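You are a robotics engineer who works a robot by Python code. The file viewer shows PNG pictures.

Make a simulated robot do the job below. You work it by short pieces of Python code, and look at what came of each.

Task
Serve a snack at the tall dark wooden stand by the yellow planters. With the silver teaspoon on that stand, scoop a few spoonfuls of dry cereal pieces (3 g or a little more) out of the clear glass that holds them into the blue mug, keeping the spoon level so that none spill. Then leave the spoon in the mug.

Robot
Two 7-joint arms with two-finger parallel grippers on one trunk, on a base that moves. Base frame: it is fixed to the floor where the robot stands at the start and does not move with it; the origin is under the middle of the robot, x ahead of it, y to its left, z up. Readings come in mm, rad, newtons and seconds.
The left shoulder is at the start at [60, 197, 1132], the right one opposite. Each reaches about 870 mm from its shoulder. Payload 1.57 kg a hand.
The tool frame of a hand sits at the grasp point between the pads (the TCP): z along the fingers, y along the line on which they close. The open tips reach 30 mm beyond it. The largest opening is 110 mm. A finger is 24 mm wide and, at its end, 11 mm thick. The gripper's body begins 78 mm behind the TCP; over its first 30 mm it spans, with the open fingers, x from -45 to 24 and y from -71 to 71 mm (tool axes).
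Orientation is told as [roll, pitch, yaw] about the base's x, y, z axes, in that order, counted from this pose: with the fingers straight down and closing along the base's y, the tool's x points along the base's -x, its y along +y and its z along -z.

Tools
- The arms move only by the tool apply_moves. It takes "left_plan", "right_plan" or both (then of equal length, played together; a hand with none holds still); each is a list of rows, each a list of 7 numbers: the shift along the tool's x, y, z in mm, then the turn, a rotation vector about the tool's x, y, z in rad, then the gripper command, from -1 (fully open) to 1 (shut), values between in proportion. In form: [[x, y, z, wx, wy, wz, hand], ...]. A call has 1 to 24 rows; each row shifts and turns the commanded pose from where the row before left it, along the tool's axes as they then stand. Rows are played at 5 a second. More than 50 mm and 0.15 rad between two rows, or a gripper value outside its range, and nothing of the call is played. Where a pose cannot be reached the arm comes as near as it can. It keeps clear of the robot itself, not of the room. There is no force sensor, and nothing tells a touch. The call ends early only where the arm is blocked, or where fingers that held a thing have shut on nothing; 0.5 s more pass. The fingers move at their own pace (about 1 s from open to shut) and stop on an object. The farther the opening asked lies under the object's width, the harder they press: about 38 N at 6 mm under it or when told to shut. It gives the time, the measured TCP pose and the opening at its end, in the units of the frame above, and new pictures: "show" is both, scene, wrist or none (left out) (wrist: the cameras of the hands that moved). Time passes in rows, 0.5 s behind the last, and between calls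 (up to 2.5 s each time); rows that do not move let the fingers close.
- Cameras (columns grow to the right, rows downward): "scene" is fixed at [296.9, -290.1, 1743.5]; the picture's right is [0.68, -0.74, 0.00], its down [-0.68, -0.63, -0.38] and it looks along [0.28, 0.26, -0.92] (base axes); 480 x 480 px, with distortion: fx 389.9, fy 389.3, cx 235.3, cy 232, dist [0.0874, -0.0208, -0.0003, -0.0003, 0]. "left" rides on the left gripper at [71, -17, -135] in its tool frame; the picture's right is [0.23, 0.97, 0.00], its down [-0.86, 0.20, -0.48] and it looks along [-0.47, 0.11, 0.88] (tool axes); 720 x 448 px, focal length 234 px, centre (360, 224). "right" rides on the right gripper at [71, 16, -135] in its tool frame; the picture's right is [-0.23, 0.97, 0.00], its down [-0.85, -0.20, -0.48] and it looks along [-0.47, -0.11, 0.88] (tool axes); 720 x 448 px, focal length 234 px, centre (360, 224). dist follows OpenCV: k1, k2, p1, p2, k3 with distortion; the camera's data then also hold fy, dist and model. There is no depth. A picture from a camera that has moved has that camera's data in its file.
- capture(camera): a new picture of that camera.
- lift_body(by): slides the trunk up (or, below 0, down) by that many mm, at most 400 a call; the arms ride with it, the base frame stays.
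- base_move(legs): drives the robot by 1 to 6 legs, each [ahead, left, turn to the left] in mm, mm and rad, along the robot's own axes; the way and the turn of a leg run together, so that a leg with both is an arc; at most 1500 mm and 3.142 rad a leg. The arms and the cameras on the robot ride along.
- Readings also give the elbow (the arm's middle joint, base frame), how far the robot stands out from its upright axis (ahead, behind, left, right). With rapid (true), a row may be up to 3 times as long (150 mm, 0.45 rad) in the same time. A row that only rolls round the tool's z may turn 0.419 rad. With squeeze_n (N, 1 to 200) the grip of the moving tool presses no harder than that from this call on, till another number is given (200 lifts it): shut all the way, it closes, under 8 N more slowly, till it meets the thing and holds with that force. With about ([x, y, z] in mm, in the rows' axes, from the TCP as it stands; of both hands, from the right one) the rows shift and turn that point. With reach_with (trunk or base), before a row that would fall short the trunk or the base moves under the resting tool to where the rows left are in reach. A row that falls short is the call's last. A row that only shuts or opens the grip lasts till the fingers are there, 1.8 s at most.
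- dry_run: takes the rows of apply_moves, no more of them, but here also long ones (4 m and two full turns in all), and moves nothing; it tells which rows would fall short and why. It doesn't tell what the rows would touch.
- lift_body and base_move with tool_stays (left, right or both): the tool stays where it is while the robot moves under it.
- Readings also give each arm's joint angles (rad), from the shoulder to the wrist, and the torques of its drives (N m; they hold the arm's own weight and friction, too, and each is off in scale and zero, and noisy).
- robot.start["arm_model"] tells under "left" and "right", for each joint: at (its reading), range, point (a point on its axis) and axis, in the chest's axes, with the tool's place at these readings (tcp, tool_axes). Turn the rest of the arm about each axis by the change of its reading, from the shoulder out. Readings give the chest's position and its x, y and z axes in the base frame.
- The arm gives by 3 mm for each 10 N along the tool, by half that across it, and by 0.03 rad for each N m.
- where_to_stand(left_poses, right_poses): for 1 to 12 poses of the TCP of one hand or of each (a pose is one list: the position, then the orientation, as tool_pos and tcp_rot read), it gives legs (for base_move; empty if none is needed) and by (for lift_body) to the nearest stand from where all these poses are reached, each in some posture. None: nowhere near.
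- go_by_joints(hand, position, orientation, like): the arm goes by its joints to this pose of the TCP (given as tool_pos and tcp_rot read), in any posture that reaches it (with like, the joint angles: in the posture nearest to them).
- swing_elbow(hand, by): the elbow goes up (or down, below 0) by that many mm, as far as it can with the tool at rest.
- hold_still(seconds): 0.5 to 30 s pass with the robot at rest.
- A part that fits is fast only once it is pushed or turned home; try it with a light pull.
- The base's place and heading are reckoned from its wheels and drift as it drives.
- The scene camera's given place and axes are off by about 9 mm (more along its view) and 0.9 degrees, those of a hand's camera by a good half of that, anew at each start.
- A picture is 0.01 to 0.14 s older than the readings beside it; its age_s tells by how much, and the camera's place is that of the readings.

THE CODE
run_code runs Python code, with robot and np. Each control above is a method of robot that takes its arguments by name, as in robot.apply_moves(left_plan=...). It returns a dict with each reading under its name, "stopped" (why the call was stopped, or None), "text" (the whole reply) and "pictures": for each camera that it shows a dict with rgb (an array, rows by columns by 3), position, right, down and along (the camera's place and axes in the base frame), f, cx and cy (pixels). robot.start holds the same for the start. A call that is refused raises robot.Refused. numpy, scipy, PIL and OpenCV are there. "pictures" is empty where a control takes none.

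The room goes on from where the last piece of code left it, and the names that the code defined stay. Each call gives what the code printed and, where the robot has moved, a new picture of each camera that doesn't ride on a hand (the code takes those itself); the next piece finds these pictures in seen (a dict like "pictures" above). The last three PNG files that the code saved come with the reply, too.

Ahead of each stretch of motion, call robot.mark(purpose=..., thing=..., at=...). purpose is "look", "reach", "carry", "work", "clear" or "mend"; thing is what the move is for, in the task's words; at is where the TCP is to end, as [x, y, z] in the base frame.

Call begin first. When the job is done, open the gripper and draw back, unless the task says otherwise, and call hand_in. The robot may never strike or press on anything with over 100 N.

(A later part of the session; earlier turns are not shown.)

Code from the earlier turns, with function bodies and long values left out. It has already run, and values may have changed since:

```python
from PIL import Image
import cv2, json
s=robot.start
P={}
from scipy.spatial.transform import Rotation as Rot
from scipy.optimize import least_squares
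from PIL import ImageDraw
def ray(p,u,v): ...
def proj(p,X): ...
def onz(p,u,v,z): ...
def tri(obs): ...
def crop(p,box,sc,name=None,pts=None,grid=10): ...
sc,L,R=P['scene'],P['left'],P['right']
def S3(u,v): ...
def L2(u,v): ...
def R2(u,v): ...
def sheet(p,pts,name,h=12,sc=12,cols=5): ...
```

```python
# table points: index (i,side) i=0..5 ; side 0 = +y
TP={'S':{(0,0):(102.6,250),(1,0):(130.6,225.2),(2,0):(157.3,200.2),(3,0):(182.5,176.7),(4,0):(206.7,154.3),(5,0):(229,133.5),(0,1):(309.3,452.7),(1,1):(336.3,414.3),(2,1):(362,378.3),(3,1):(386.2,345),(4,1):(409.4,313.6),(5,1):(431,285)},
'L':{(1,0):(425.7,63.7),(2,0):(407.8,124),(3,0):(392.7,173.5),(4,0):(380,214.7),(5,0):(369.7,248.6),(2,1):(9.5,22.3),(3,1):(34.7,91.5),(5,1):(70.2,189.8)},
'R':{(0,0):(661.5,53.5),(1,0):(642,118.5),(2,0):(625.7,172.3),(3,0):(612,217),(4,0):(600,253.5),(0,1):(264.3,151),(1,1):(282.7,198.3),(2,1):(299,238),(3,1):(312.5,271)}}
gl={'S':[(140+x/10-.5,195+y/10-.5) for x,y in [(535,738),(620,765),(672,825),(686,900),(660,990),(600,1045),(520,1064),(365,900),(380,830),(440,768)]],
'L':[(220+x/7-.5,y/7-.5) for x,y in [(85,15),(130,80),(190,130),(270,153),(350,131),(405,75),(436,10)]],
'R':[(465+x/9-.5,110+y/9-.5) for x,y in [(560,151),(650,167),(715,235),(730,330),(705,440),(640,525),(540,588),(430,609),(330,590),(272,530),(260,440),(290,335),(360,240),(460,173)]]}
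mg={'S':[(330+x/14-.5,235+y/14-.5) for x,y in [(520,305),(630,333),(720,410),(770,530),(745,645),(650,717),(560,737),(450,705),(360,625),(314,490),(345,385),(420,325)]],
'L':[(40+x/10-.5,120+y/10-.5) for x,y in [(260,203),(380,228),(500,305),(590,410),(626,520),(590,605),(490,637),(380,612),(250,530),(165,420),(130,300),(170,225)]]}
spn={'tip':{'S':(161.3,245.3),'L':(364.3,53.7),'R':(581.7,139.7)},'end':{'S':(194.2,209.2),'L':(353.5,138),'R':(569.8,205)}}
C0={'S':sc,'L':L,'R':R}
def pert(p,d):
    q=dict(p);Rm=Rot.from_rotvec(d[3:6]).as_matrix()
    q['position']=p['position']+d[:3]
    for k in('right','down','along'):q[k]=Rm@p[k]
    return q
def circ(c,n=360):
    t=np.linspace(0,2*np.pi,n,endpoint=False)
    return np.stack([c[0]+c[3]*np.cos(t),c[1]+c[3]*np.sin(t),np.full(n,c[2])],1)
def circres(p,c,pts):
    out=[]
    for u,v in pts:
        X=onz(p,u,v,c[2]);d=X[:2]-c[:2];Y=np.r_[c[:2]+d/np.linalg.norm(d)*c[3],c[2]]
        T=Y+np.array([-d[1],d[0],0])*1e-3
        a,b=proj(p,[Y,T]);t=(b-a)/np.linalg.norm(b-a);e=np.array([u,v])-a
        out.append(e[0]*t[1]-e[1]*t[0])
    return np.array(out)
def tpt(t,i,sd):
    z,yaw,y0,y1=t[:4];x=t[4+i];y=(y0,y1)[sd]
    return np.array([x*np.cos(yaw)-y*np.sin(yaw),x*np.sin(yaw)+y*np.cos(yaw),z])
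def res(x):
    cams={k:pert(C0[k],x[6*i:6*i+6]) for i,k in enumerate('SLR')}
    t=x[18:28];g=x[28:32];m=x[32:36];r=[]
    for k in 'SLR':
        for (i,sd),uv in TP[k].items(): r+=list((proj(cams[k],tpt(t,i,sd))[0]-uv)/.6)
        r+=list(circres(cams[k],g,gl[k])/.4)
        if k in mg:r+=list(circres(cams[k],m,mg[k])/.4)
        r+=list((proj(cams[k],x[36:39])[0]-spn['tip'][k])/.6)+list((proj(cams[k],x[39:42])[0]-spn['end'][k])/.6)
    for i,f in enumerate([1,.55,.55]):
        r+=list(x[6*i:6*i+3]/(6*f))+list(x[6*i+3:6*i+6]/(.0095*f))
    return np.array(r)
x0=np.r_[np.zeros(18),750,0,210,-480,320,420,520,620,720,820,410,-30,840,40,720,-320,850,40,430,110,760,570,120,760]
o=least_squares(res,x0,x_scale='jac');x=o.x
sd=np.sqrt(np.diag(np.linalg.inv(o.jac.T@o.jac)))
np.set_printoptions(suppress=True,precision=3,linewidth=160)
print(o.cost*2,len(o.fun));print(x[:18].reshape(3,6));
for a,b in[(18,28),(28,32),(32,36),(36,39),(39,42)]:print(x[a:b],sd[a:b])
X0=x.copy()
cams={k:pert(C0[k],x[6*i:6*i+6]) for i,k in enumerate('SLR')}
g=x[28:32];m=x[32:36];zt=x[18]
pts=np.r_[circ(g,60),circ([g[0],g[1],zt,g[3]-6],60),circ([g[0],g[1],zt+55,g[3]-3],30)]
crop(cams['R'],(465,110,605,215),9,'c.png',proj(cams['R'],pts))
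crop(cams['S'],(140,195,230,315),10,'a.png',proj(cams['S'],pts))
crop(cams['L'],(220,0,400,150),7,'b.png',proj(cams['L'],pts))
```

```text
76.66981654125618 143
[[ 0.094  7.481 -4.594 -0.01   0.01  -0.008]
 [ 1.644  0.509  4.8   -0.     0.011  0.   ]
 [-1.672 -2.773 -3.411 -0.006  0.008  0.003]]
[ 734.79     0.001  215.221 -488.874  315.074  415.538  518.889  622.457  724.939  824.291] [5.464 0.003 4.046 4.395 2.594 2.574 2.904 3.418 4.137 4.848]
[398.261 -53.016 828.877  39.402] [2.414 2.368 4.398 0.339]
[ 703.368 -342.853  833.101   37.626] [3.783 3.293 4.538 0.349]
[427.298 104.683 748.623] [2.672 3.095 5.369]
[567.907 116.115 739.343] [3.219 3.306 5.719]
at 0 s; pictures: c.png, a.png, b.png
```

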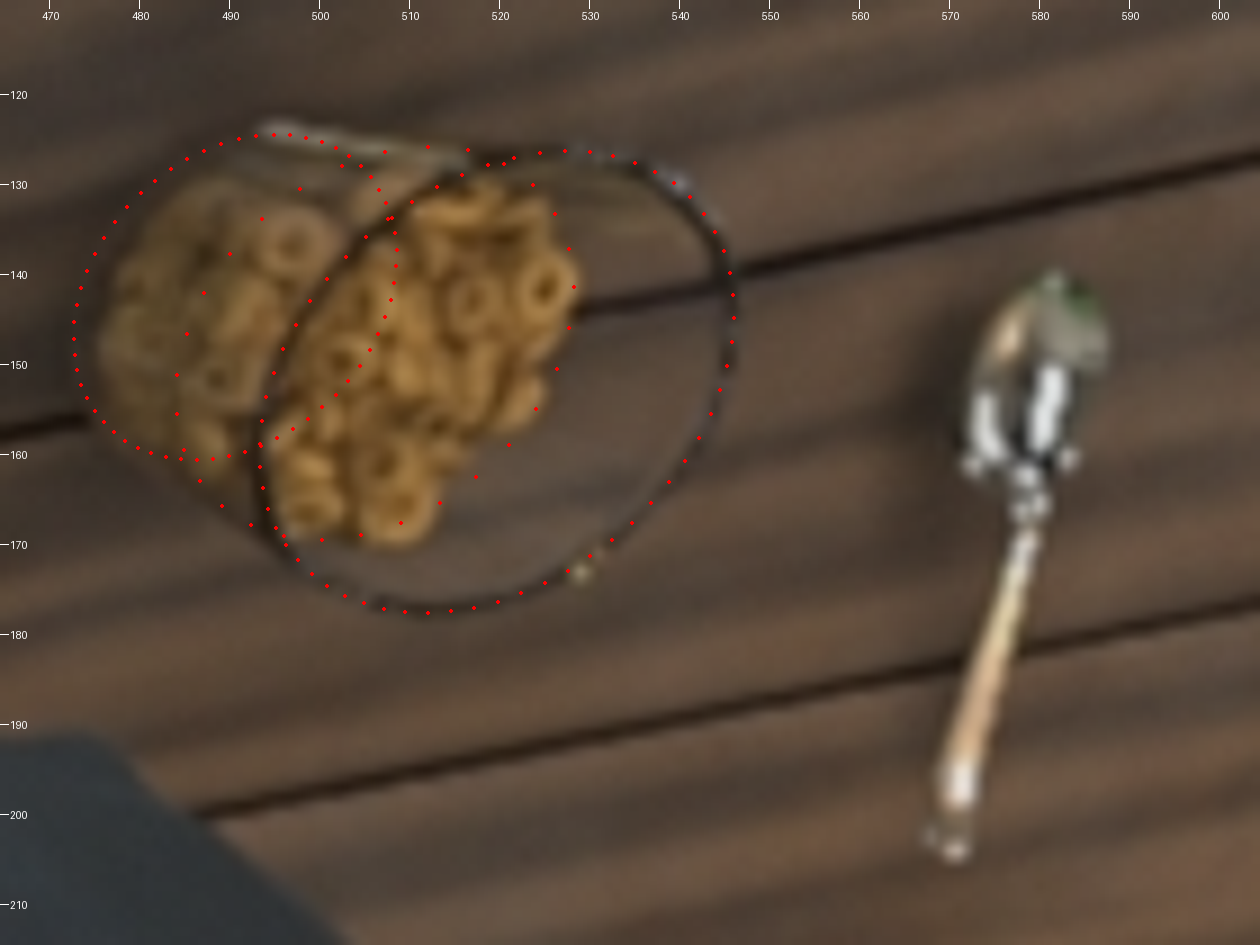

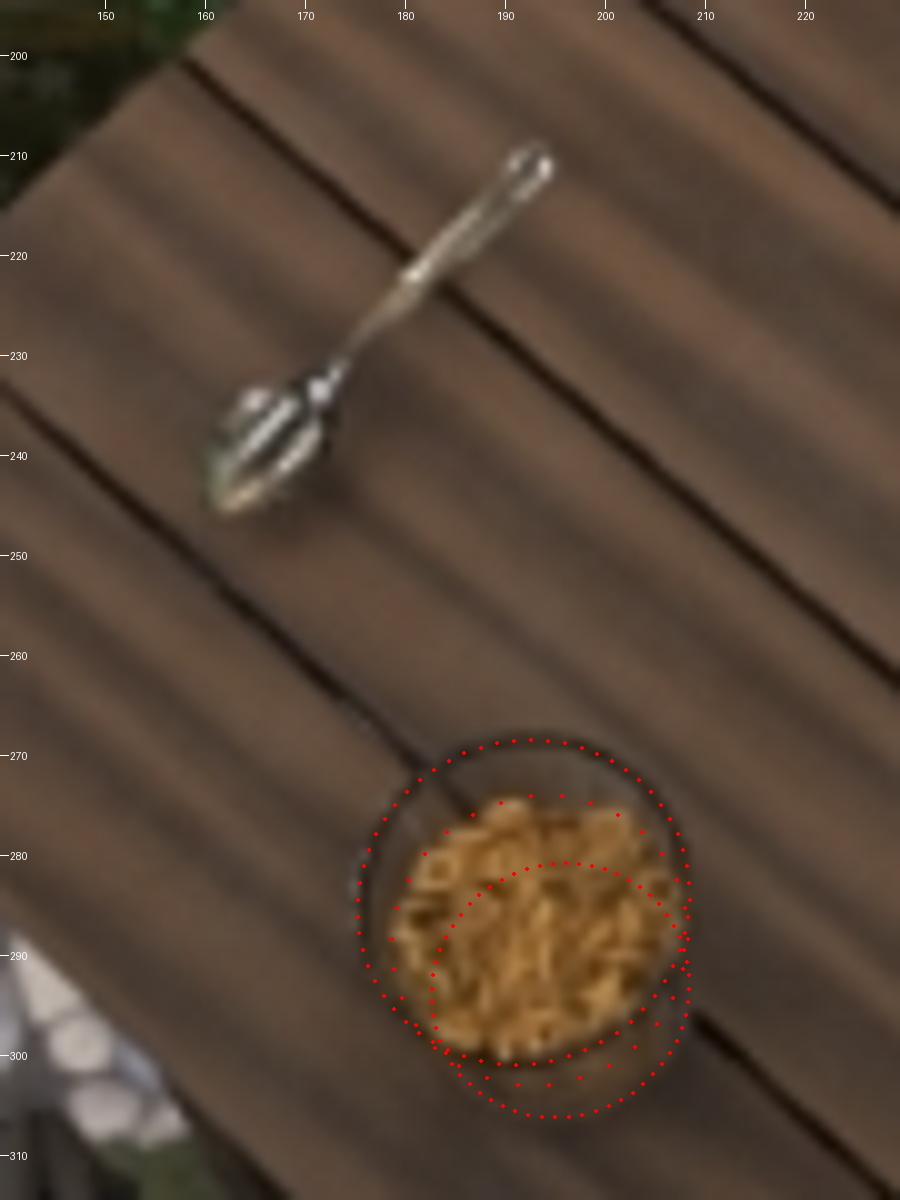

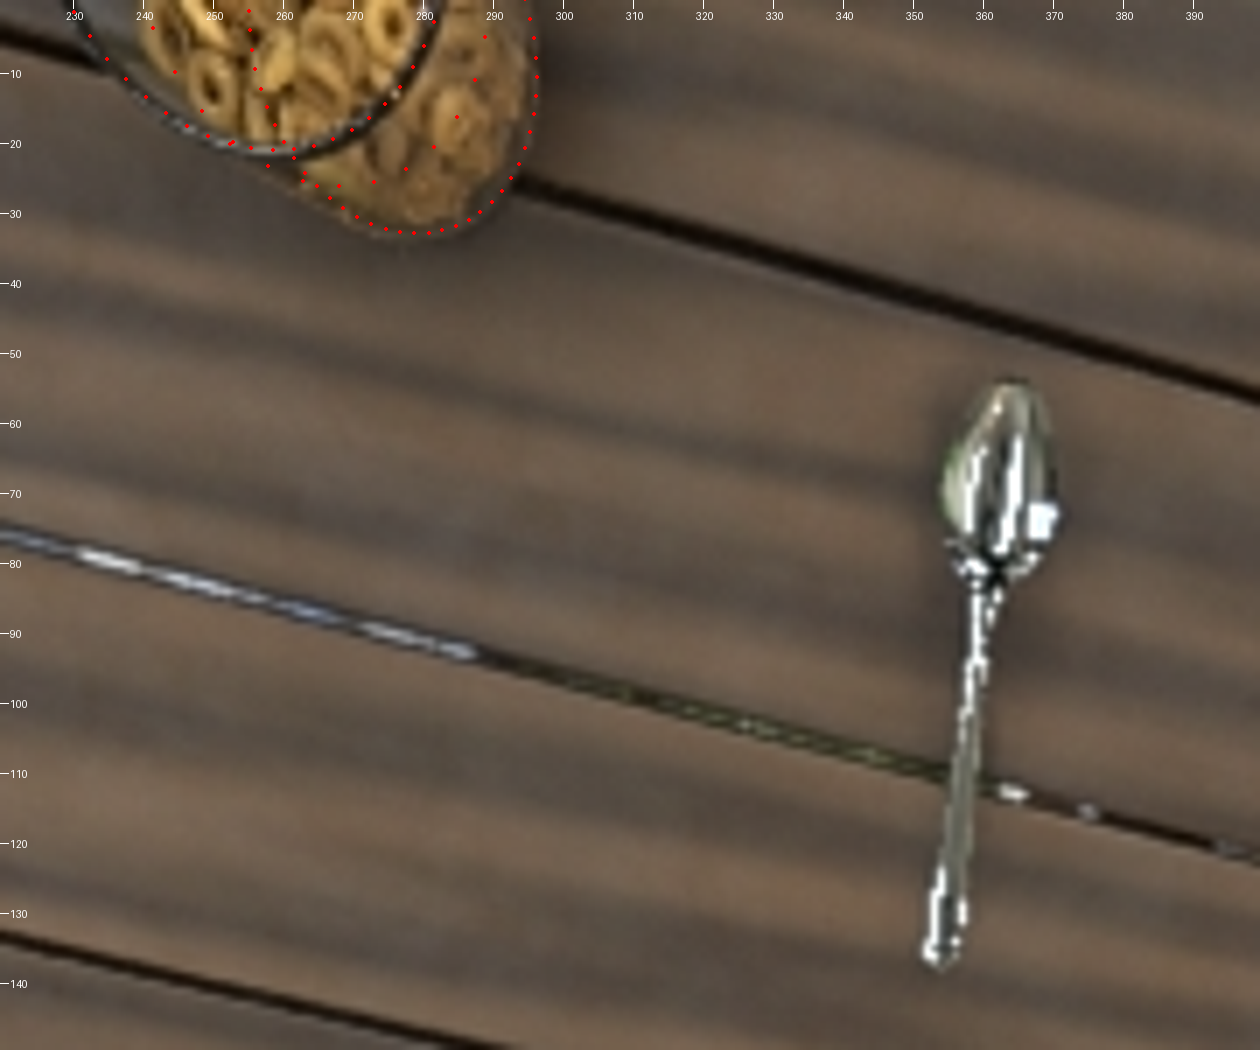

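```python
cR=cams['R'];cS=cams['S']
for uv in[(750,198),(748,140),(790,172),(760,65),(655,226),(668,268),(900,174),(950,146)]:
    print(uv,[onz(cR,uv[0]/2,uv[1]/2,z).round(0) for z in(0,60,150)])
for uv in[(860,152),(1000,115)]:
    print(uv,[onz(cR,uv[0]/2,uv[1]/2,z).round(0) for z in(200,400,735)])
for uv in[(425,918),(462,945),(470,905),(535,975),(790,1275),(880,1308)]:
    print('S',uv,[onz(cS,uv[0]/3,uv[1]/3,z).round(0) for z in(0,60,150)])
for uv in[(545,1085),(460,975)]:
    print('S',uv,[onz(cS,uv[0]/3,uv[1]/3,z).round(0) for z in(200,400,735)])
crop(R,(270,0,560,160),5,'a.png',grid=20)
im=crop(sc,(80,280,330,460),6,None,grid=20);Image.fromarray((255*(np.array(im)/255.)**.6).astype('uint8')).save('b.png')
crop(L,(170,150,530,310),4,'c.png',grid=20)
```

```text
(750, 198) [array([ 285., -221.,    0.]), array([ 284., -224.,   60.]), array([ 283., -228.,  150.])]
(748, 140) [array([ 175., -204.,    0.]), array([ 180., -207.,   60.]), array([ 187., -213.,  150.])]
(790, 172) [array([ 254., -124.,    0.]), array([ 255., -132.,   60.]), array([ 256., -143.,  150.])]
(760, 65) [array([  55., -155.,    0.]), array([  65., -161.,   60.]), array([  81., -170.,  150.])]
(655, 226) [array([ 292., -448.,    0.]), array([ 291., -440.,   60.]), array([ 289., -427.,  150.])]
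(668, 268) [array([ 387., -444.,    0.]), array([ 381., -436.,   60.]), array([ 373., -424.,  150.])]
(900, 174) [array([313., 113.,   0.]), array([311.,  94.,  60.]), array([307.,  65., 150.])]
(950, 146) [array([284., 221.,  -0.]), array([283., 196.,  60.]), array([282., 159., 150.])]
(860, 152) [array([254., -21., 200.]), array([257., -72., 400.]), array([ 261., -157.,  735.])]
(1000, 115) [array([254., 224., 200.]), array([257., 125., 400.]), array([261., -42., 735.])]
S (425, 918) [array([273., 253.,   0.]), array([274., 234.,  60.]), array([275., 206., 150.])]
S (462, 945) [array([282., 183.,   0.]), array([283., 167.,  60.]), array([283., 143., 150.])]
S (470, 905) [array([330., 217.,   0.]), array([329., 200.,  60.]), array([327., 174., 150.])]
S (535, 975) [array([323.,  73.,   0.]), array([322.,  61.,  60.]), array([321.,  42., 150.])]
S (790, 1275) [array([ 279., -451.,    0.]), array([ 280., -445.,   60.]), array([ 281., -436.,  150.])]
S (880, 1308) [array([ 329., -561.,    0.]), array([ 328., -551.,   60.]), array([ 327., -537.,  150.])]
S (545, 1085) [array([235., -72., 200.]), array([243., -99., 400.]), array([ 257., -145.,  735.])]
S (460, 975) [array([256., 104., 200.]), array([261.,  53., 400.]), array([270., -31., 735.])]
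at 0 s; pictures: a.png, b.png, c.png
```

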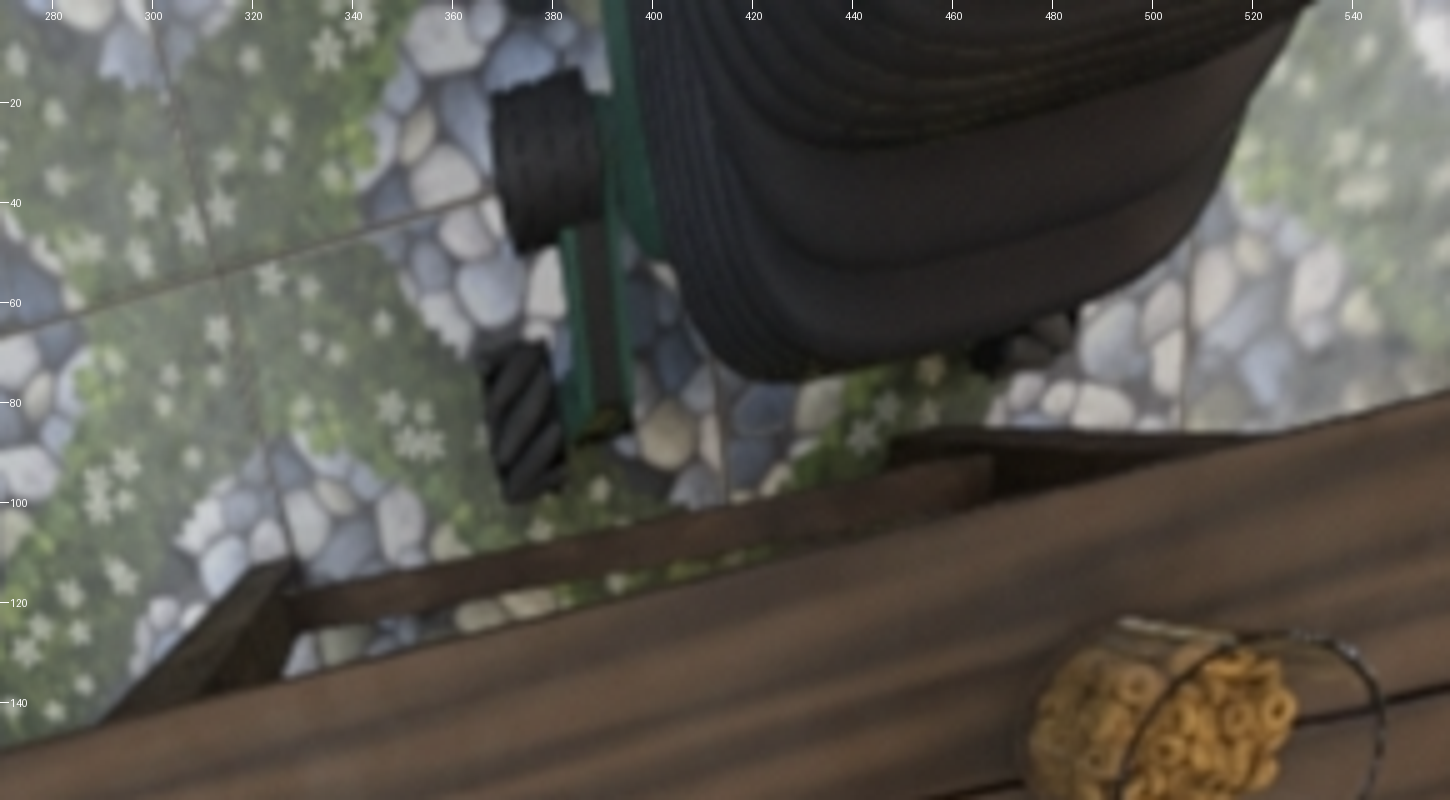

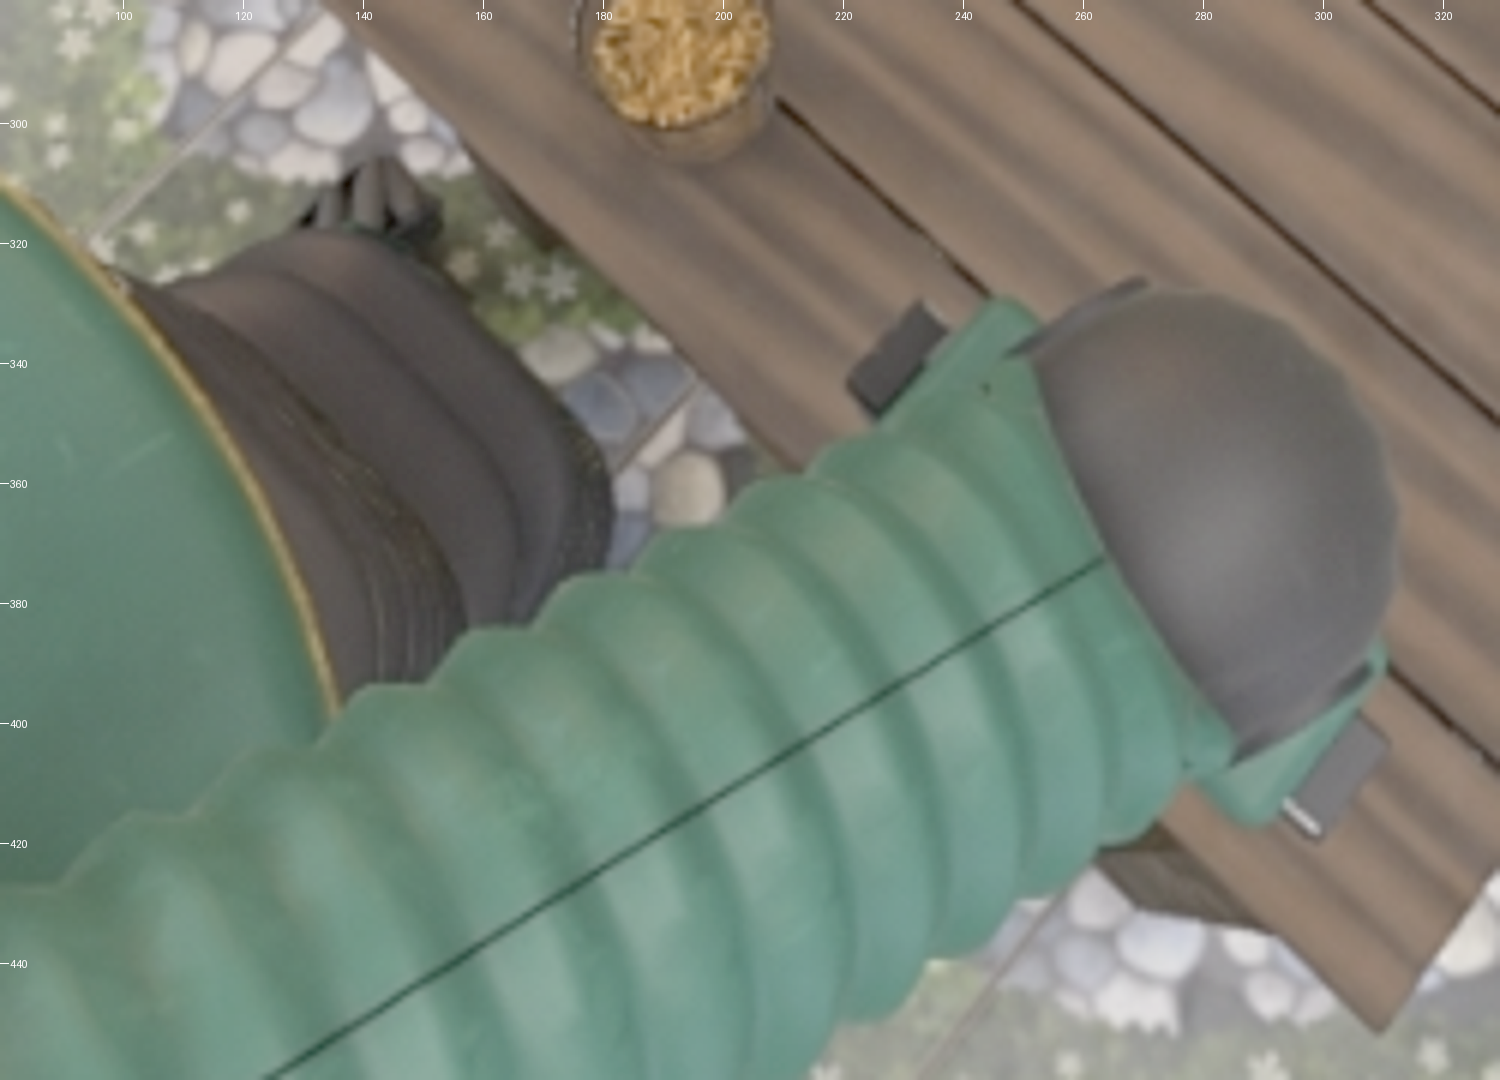

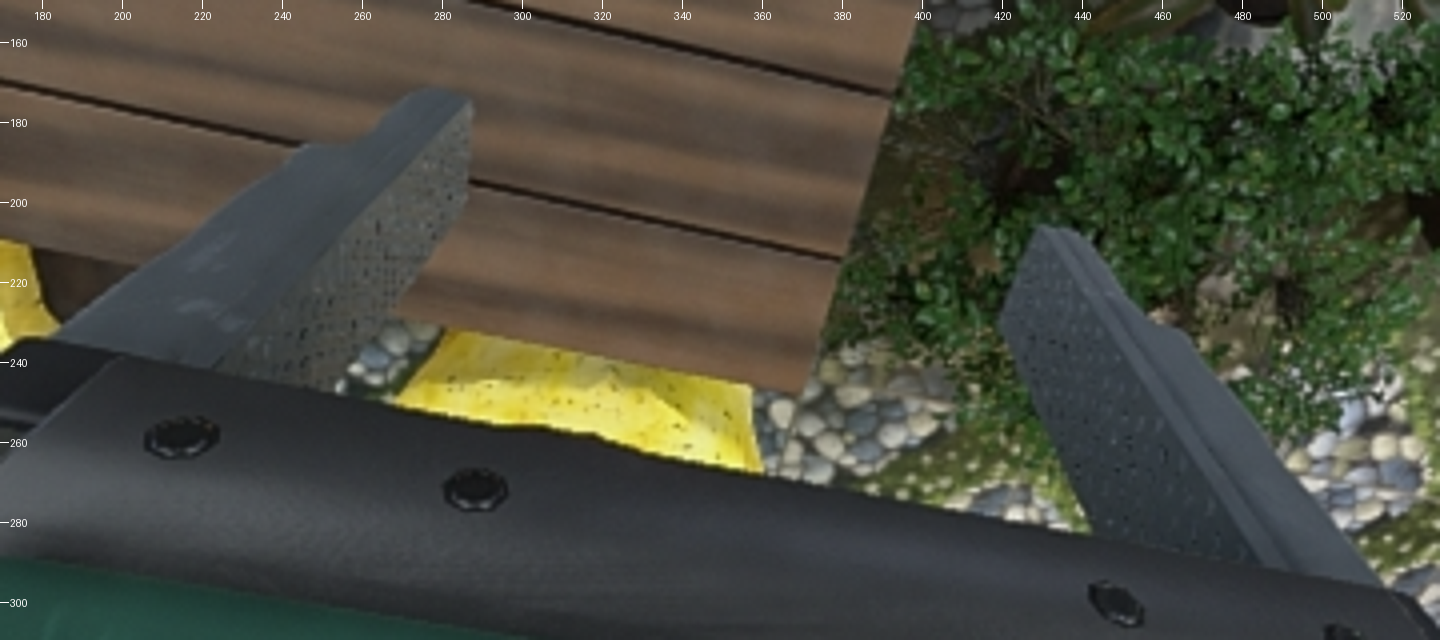

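```python
for i in range(2):
    r=robot.capture(camera='right');print(r['text']);print(r['pictures']['right']['position'])
R0=np.diag([-1.,1,-1])
def rpy2R(a):return Rot.from_euler('xyz',a).as_matrix()@R0
def R2rpy(M):return Rot.from_matrix(M@R0).as_euler('xyz')
def HR(h,t,roll=0):
    h,t,roll=np.radians([h,t,roll])
    x=np.array([np.cos(h)*np.cos(t),np.sin(h)*np.cos(t),np.sin(t)]);z=np.array([np.cos(h)*np.sin(t),np.sin(h)*np.sin(t),-np.cos(t)])
    return np.stack([x,np.cross(z,x),z],1)@Rot.from_rotvec([roll,0,0]).as_matrix()
def rows_from(p,M,way):
    rows=[]
    for q,N,gr in way:
        rows.append([*map(float,M.T@(np.array(q)-p)),*map(float,Rot.from_matrix(M.T@N).as_rotvec()),float(gr)]);p,M=np.array(q,float),N
    return rows
cur={h:(np.array(s[h+'_tool_pos']),rpy2R(s[h+'_tcp_rot'])) for h in('left','right')}
bowl=np.array([97,0,32.]);tip=np.array([122,0,29.])
def at(pt,X,M):return np.array(X)-M@pt,M,-1
for dz in(0,90):
    up=np.array([0,0,dz])
    way=[((548,114,850),HR(184.6,6),-1),((550,114,766),HR(184.6,6),-1),((540,100,920),HR(220,0),-1),
     at(tip,(390,-40,850),HR(300,-55)),at(tip,(392,-42,780),HR(300,-60)),at(tip,(414,-80,770),HR(300,-36)),at(tip,(414,-80,850),HR(300,0)),
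     at(bowl,(550,-200,860),HR(305,0)),at(bowl,(700,-340,850),HR(312,0)),at(bowl,(700,-340,830),HR(312,-22,30)),at(bowl,(700,-340,830),HR(312,-25,65)),at(tip,(700,-340,800),HR(230,-60,0)),at(tip,(700,-340,755),HR(230,-65,0))]
    way=[(np.array(a)+up,b,c) for a,b,c in way]
    print([int(np.linalg.norm(a-243*b[:,2]-[60,-198,1132])) for a,b,c in way])
    print(robot.dry_run(right_plan=rows_from(*cur['right'],way))['text'])
```

```text
taken
[ 269.6 -275.4 1212.7]
taken
[ 269.6 -275.4 1212.7]
[603, 616, 565, 408, 433, 396, 368, 441, 579, 587, 535, 602, 610]
right hand would fall short: row 1, 2, 3, 4 (row 1: the arm would meet the other arm; short by 106.0 mm and 0.017 rad; another posture of the arm reaches the last pose; with reach_with the robot looks for a place from which the rows are in reach)
[603, 604, 577, 412, 419, 390, 377, 450, 585, 587, 516, 595, 594]
right hand would fall short: row 1, 2, 3, 4 (row 1: the arm would meet the other arm; short by 99.0 mm and 0.035 rad; another posture of the arm reaches the last pose; with reach_with the robot looks for a place from which the rows are in reach)
at 0 s; pictures: scene
```

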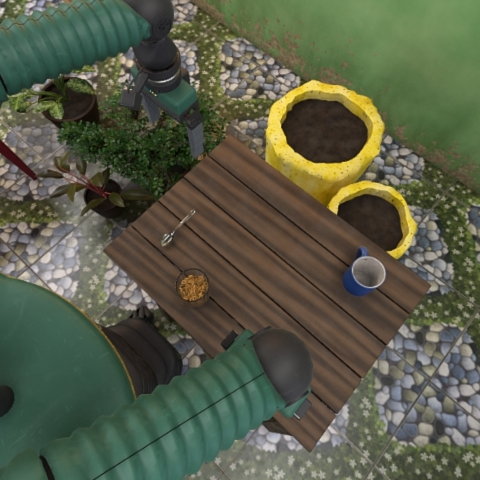

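```python
cL=cams['L']
print('bush',tri([(cS,180/3,400/3),(cL,1125/2,330/2)]),tri([(cS,480/3,585/3),(cL,800/2,325/2)]),'plant',tri([(cS,315/3,585/3),(cL,975/2,272/2)]))
mount={}
for h,p in(('left',L),('right',R)):
    M=cur[h][1];sg=1 if h=='right' else -1
    mount[h]={'position':np.array([71,16 if h=='right' else -17,-135.]),**{k:M.T@p[k] for k in('right','down','along')}}
def camat(h,p,M):
    return {'position':p+M@mount[h]['position'],**{k:M@mount[h][k] for k in('right','down','along')},'f':234.3,'cx':360.,'cy':224.}
mask=np.ones((448,720),np.uint8)
cv2.fillPoly(mask,[np.array([(130,270),(185,232),(245,185),(275,170),(290,172),(290,200),(258,245),(440,283),(418,230),(428,203),(470,230),(525,300),(560,350),(650,448),(30,448),(30,400)])],0)
mask[0]=mask[-1]=0;mask[:,0]=mask[:,-1]=0
DT=cv2.distanceTransform(mask,cv2.DIST_L2,3)
T=np.r_[circ([398,-53,735,40],6),circ([398,-53,880,45],6),circ([703,-343,870,40],4),circ([703,-343,790,40],4),[[427,105,748],[568,116,738],[500,110,745],[550,114,790]]]
body=np.array([[x,y,z] for x,y,z in[(0,66,30),(0,-66,30),(24,-90,-78),(-45,-90,-78),(24,90,-78),(-45,90,-78),(24,-90,-130),(-45,-90,-130),(95,-35,-135),(95,5,-135)]])
rng=np.random.default_rng(0);best=[]
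for i in range(120000):
    p=rng.uniform([450,240,790],[640,380,920]);a=rng.uniform([-1.2,-.6,-1.7],[0,.8,.3]);M=rpy2R(a)
    B=p+body@M.T
    if B[:,1].min()<250 or B[:,2].min()<770 or np.linalg.norm(p-243*M[:,2]-[60,197,1040])>590:continue
    c=camat('left',p,M)
    if ((T-c['position'])@c['along']).min()<50:continue
    uv=proj(c,T)
    if uv.min()<0 or uv[:,0].max()>719 or uv[:,1].max()>447:continue
    if DT[uv[:,1].astype(int),uv[:,0].astype(int)].min()<8:continue
    dep=(np.array([398,-53,810])-c['position'])@c['along'];ang=np.linalg.norm(Rot.from_euler('xyz',a).as_rotvec())
    best.append((dep+60*ang-.3*c['position'][0],dep,ang,p,a,c['position']))
best.sort(key=lambda b:b[0])
for b in best[:8]:print(b)
```

```text
bush (array([533.6, 857.1, 423.3]), [5.1, 5.1]) (array([571.1, 234.4, 706.7]), [29.0, 29.0]) plant (array([505.7, 683.5, 172.4]), [1.5, 1.5])
(np.float64(241.89449932106294), np.float64(339.5564240463256), np.float64(0.6950370143236047), array([556.068, 370.644, 918.11 ]), array([-0.444, -0.357, -0.334]), array([ 464.547,  447.461, 1014.432]))
(np.float64(278.00595757922486), np.float64(337.9219806676647), np.float64(0.8181442775447739), array([478.608, 360.557, 905.514]), array([-0.475, -0.579, -0.231]), array([363.349, 435.591, 973.634]))
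(np.float64(303.61394074183613), np.float64(368.11779212097224), np.float64(0.7202469497411674), array([452.432, 333.265, 898.902]), array([-0.658, -0.263, -0.078]), array([359.062, 409.854, 993.618]))
(np.float64(309.8538015295973), np.float64(360.26508756808585), np.float64(0.8885366849393649), array([455.387, 327.926, 899.33 ]), array([-0.757, -0.462, -0.035]), array([345.745, 412.151, 965.961]))
(np.float64(319.07997890327465), np.float64(411.3234907685715), np.float64(0.821461844690931), array([511.567, 330.539, 898.228]), array([-0.797,  0.224, -0.067]), array([ 471.771,  418.05 , 1017.866]))
(np.float64(319.2248579138836), np.float64(404.5800032413163), np.float64(0.8386343852096332), array([503.784, 332.276, 884.016]), array([-0.832,  0.112, -0.083]), array([452.244, 425.242, 994.722]))
(np.float64(328.3711395360451), np.float64(402.22711413500207), np.float64(0.772854592628187), array([473.037, 340.447, 909.945]), array([-0.771, -0.032, -0.026]), array([ 400.758,  424.311, 1016.235]))
(np.float64(332.2369018418425), np.float64(416.99400194621427), np.float64(0.8947755224931495), array([513.803, 334.374, 896.103]), array([-0.887,  0.14 , -0.045]), array([ 461.479,  430.666, 1003.55 ]))
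at 0 s; pictures: none, as the robot has not moved
```

```python
def score(v):
    p=v[:3];a=v[3:];M=rpy2R(a);B=p+body@M.T
    if B[:,1].min()<255 or B[:,2].min()<775 or np.linalg.norm(p-243*M[:,2]-[60,197,1040])>585:return 1e9,
    c=camat('left',p,M);uv=proj(c,T)
    if uv.min()<0 or uv[:,0].max()>719 or uv[:,1].max()>447:return 1e9,
    if DT[uv[:,1].astype(int),uv[:,0].astype(int)].min()<8:return 1e9,
    dep=(np.array([398,-53,810])-c['position'])@c['along'];ang=np.linalg.norm(Rot.from_euler('xyz',a).as_rotvec())
    return dep+60*ang-.3*c['position'][0],dep,ang,c['position'],uv
v=np.r_[best[0][3],best[0][4]];b=score(v)
for i in range(20000):
    w=v+rng.normal(size=6)*np.array([8,8,8,.03,.03,.03])*rng.uniform(.1,2);c=score(w)
    if c[0]<b[0]:v,b=w,c
print(v,b[:4],b[4].round().astype(int).tolist())
park=v.copy()
def fk(h,q):
    A=s['arm_model'][h];Tm=np.eye(4)
    for i in range(7):
        Rm=Rot.from_rotvec(np.array(A['axis'][i])*(q[i]-A['at'][i])).as_matrix();t=np.eye(4);t[:3,:3]=Rm;t[:3,3]=np.array(A['point'][i])-Rm@np.array(A['point'][i]);Tm=Tm@t
    return Tm[:3,:3]@A['tcp']+Tm[:3,3],Tm[:3,:3]@np.array(A['tool_axes']).T
H=316
for dz in(0,90):
    up=np.array([0,0,dz])
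    way=[((470,-20,960),HR(183,3),-1),((548,114,850),HR(184.6,6),-1),((550,114,766),HR(184.6,6),-1),((520,90,920),HR(220,0),-1),
     at(tip,(390,-40,850),HR(H,-55)),at(tip,(392,-42,780),HR(H,-60)),at(tip,(420,-75,770),HR(H,-36)),at(tip,(420,-75,850),HR(H,0)),
     at(bowl,(550,-200,860),HR(H,0)),at(bowl,(703,-343,850),HR(H,0)),at(bowl,(703,-343,830),HR(H,-15,30)),at(bowl,(703,-343,830),HR(H,-25,65)),at(tip,(700,-340,800),HR(230,-60,0)),at(tip,(700,-340,755),HR(230,-65,0))]
    way=[(np.array(a)+up,b,c) for a,b,c in way]
    lw=[(park[:3]+up,rpy2R(park[3:]),-1)]*len(way)
    print([int(np.linalg.norm(a-243*b[:,2]-[60,-198,1132])) for a,b,c in way])
    print(robot.dry_run(right_plan=rows_from(*cur['right'],way),left_plan=rows_from(*cur['left'],lw))['text'])
```

```text
[540.219 328.443 903.333  -0.42   -0.247  -0.31 ] (np.float64(211.48481850537036), np.float64(312.23965660123685), np.float64(0.6024319838640375), array([ 456.336,  396.789, 1012.179])) [[191, 86], [197, 68], [182, 35], [161, 24], [158, 45], [173, 75], [82, 107], [78, 81], [41, 29], [10, 10], [22, 46], [56, 90], [142, 248], [139, 238], [120, 221], [124, 232], [174, 229], [173, 219], [156, 204], [158, 216], [246, 61], [292, 164], [271, 121], [264, 166]]
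[464, 603, 616, 543, 443, 471, 417, 342, 425, 578, 571, 554, 602, 610]
every row is in reach
[486, 603, 604, 556, 447, 459, 412, 351, 435, 584, 570, 536, 595, 594]
every row is in reach
at 0 s; pictures: scene
```

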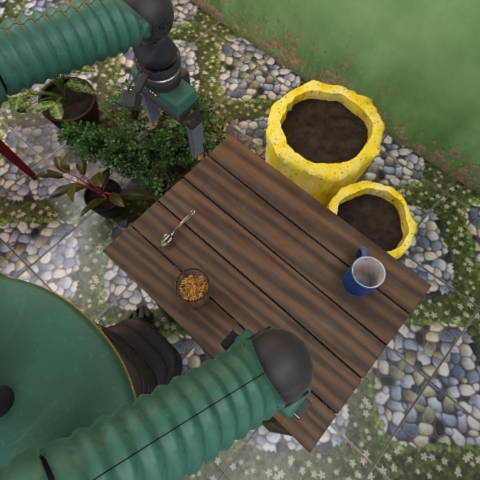

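```python
from scipy.spatial.transform import Slerp, RotationSpline
from scipy.interpolate import PchipInterpolator
cmd={h:[cur[h][0].copy(),cur[h][1].copy(),-1.] for h in cur}
LOG=[]
def rep(r,hs=('right',)):
    LOG.append(r)
    for h in hs:
        print(h,'t',r['t'],'stop',r['stopped'],'pos',r[h+'_tool_pos'],'cmd',cmd[h][0].round(1),'rot',r[h+'_tcp_rot'],'cmd',R2rpy(cmd[h][1]),'open',r[h+'_opening'])
        print('   q',r[h+'_joint angles'],'tau',r[h+'_joint torques'],'chest',r['chest position'])
def line(a,b,n,ease=True):
    u=np.arange(1,n+1)/n
    if ease:u=.35*u+.65*(3*u*u-2*u**3)
    sl=Slerp([0,1],Rot.from_matrix([a[1],b[1]]))
    return [(np.array(a[0])+(np.array(b[0])-a[0])*k,sl(min(k,1)).as_matrix(),a[2]+(b[2]-a[2])*min(k,1)) for k in u]
def go(right=None,left=None,**kw):
    a={}
    for h,w in(('right',right),('left',left)):
        if w:a[h+'_plan']=rows_from(cmd[h][0],cmd[h][1],w)
    r=robot.apply_moves(**a,**kw)
    for h,w in(('right',right),('left',left)):
        if w:cmd[h]=[np.array(w[-1][0],float),w[-1][1],w[-1][2]]
    rep(r,[k[:-5] for k in a]);return r
SN=[]
def snap():
    d={c:robot.capture(camera=c)['pictures'][c] for c in('scene','left','right')};d['r']=LOG[-1];d['cmd']=[np.copy(k) for k in cmd['right']];SN.append(d);print('snap',len(SN)-1);return d
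def full(d):
    Image.fromarray(d['left']['rgb']).resize((1440,896),Image.LANCZOS).save('l.png');Image.fromarray(d['right']['rgb']).resize((1440,896),Image.LANCZOS).save('r.png')
robot.mark(purpose='reach',thing='silver teaspoon',at=[550,114,766])
r=robot.lift_body(by=-80)
for h in cmd:cmd[h][0][2]-=80
rep(r,('left','right'))
r=go(right=line(cmd['right'],((450,-25,925),HR(182.5,3),-.2),10),left=line(cmd['left'],(park[:3],rpy2R(park[3:]),-1),10))
print(r['text'])
d=snap();full(d)
for c in('scene','left','right'):print(d[c]['position'],d[c]['along'])
```

```text
left t 1.6 stop None pos [568.6, 128.6, 1024.8] cmd [ 569.6  129.7 1024.2] rot [-0.001, 0.001, 0.002] cmd [-0.001  0.001  0.002] open 110.0
   q [-0.134, 0.583, -0.005, 1.171, 0.002, 1.388, 0.129] tau [0.47, -15.57, 1.52, -6.25, 0.16, -0.03, -0.15] chest [1.9, -1.1, 1051.7]
right t 1.6 stop None pos [342.7, -292.7, 999.6] cmd [ 341.8 -294.9  999.6] rot [0.001, 0.001, 0.0] cmd [-0.001  0.001  0.   ] open 110.0
   q [0.257, -0.086, -0.072, 2.168, -0.007, 1.059, -0.323] tau [-0.2, -5.75, 0.79, -6.07, 0.0, -0.13, 0.0] chest [1.9, -1.1, 1051.7]
right t 5.0 stop None pos [448.7, -23.6, 925.7] cmd [450. -25. 925.] rot [0.0, 0.046, 0.048] cmd [0.    0.052 0.044] open 64.9
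   q [-0.22, 0.433, 0.241, 1.761, -0.096, 1.002, 0.447] tau [-0.22, -12.75, 1.55, -6.19, 0.01, 0.09, -0.01] chest [2.2, 1.8, 1050.2]
left t 5.0 stop None pos [539.4, 328.1, 907.7] cmd [540.2 328.4 903.3] rot [-0.422, -0.249, -0.316] cmd [-0.42  -0.247 -0.31 ] open 110.0
   q [0.595, 0.74, 0.168, 1.395, 0.384, 1.178, -1.011] tau [0.62, -17.11, 2.9, -5.26, 0.68, 0.38, -0.11] chest [2.2, 1.8, 1050.2]
t: 5.0
left_tool_pos: [539.4, 328.1, 907.7]
left_tcp_rot: [-0.422, -0.249, -0.316]
left_opening: 110.0
left_joint angles: [0.595, 0.74, 0.168, 1.395, 0.384, 1.178, -1.011]
left_joint torques: [0.62, -17.11, 2.9, -5.26, 0.68, 0.38, -0.11]
left_elbow: [259.0, 325.5, 1259.8]
right_tool_pos: [448.7, -23.6, 925.7]
right_tcp_rot: [0.0, 0.046, 0.048]
right_opening: 64.9
right_joint angles: [-0.22, 0.433, 0.241, 1.761, -0.096, 1.002, 0.447]
right_joint torques: [-0.22, -12.75, 1.55, -6.19, 0.01, 0.09, -0.01]
right_elbow: [215.5, -154.4, 1319.0]
left joints allow a turn about the tool's z of: [2.793, -4.363]
right joints allow a turn about the tool's z of: [1.92, -4.189]
trunk travel left (down, up): [-547.0, 443.0]
robot x, y, heading: [-1.4, -1.4, -0.002]
stands out: [580.0, 290.0, 503.0, 276.0]
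chest position: [2.2, 1.8, 1050.2]
chest axes: [[1.0, 0.0, -0.0023], [0.0, 1.0, -0.0013], [0.0023, 0.0013, 1.0]]
snap 0
[ 296.9 -290.1 1743.5] [ 0.283  0.26  -0.923]
[ 455.8  397.8 1015.7] [ 0.547 -0.452 -0.705]
[ 380.9   -8.8 1063.1] [ 0.428 -0.089 -0.899]
at 5 s; pictures: scene, l.png, r.png
```

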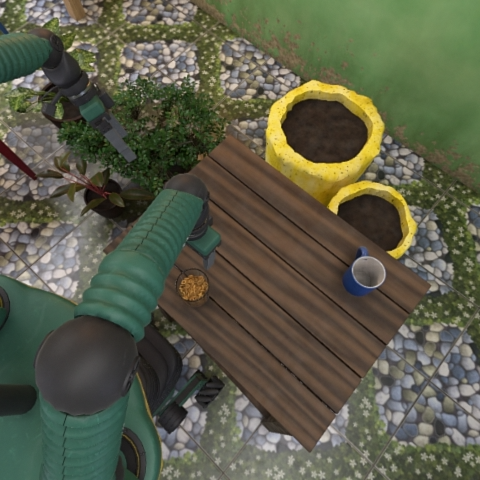

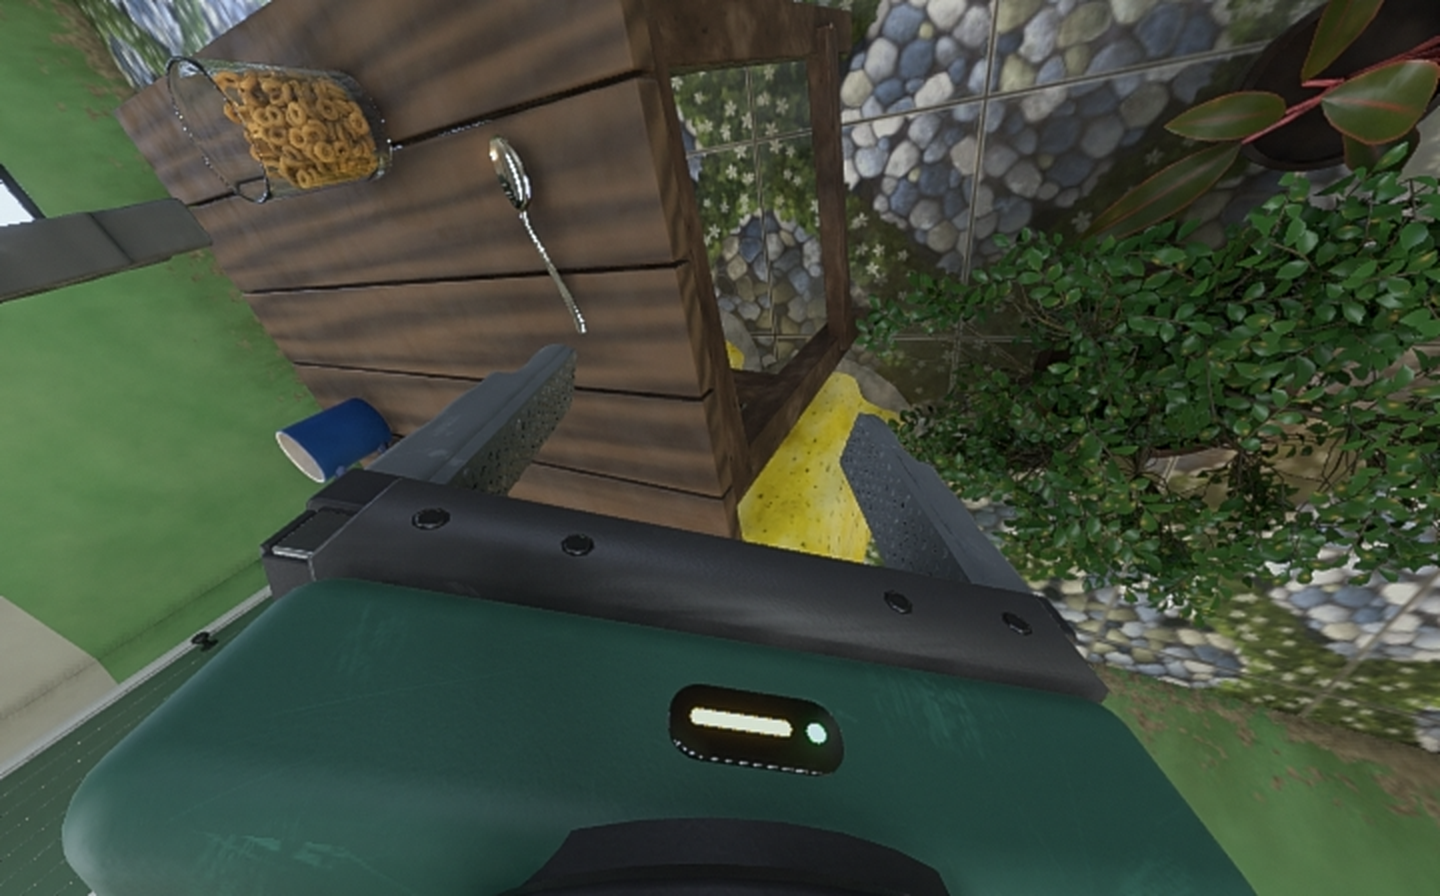

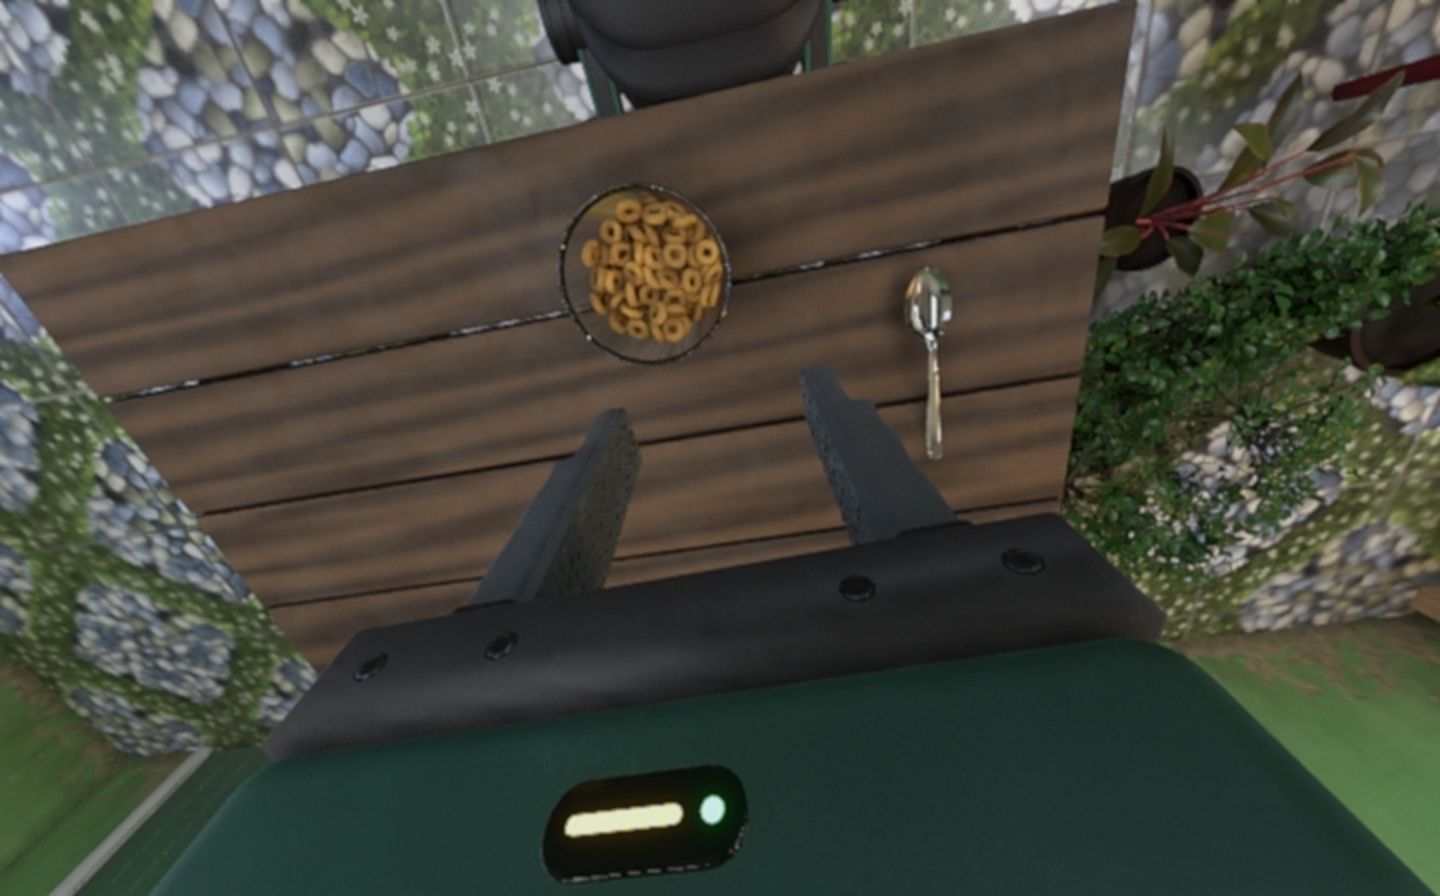

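```python
crop(d['left'],(70,15,210,115),10,'a.png')
crop(d['left'],(230,60,310,175),11,'b.png')
crop(d['right'],(270,85,490,240),7,'c.png')
```

```text
at 5 s; pictures: a.png, b.png, c.png
```

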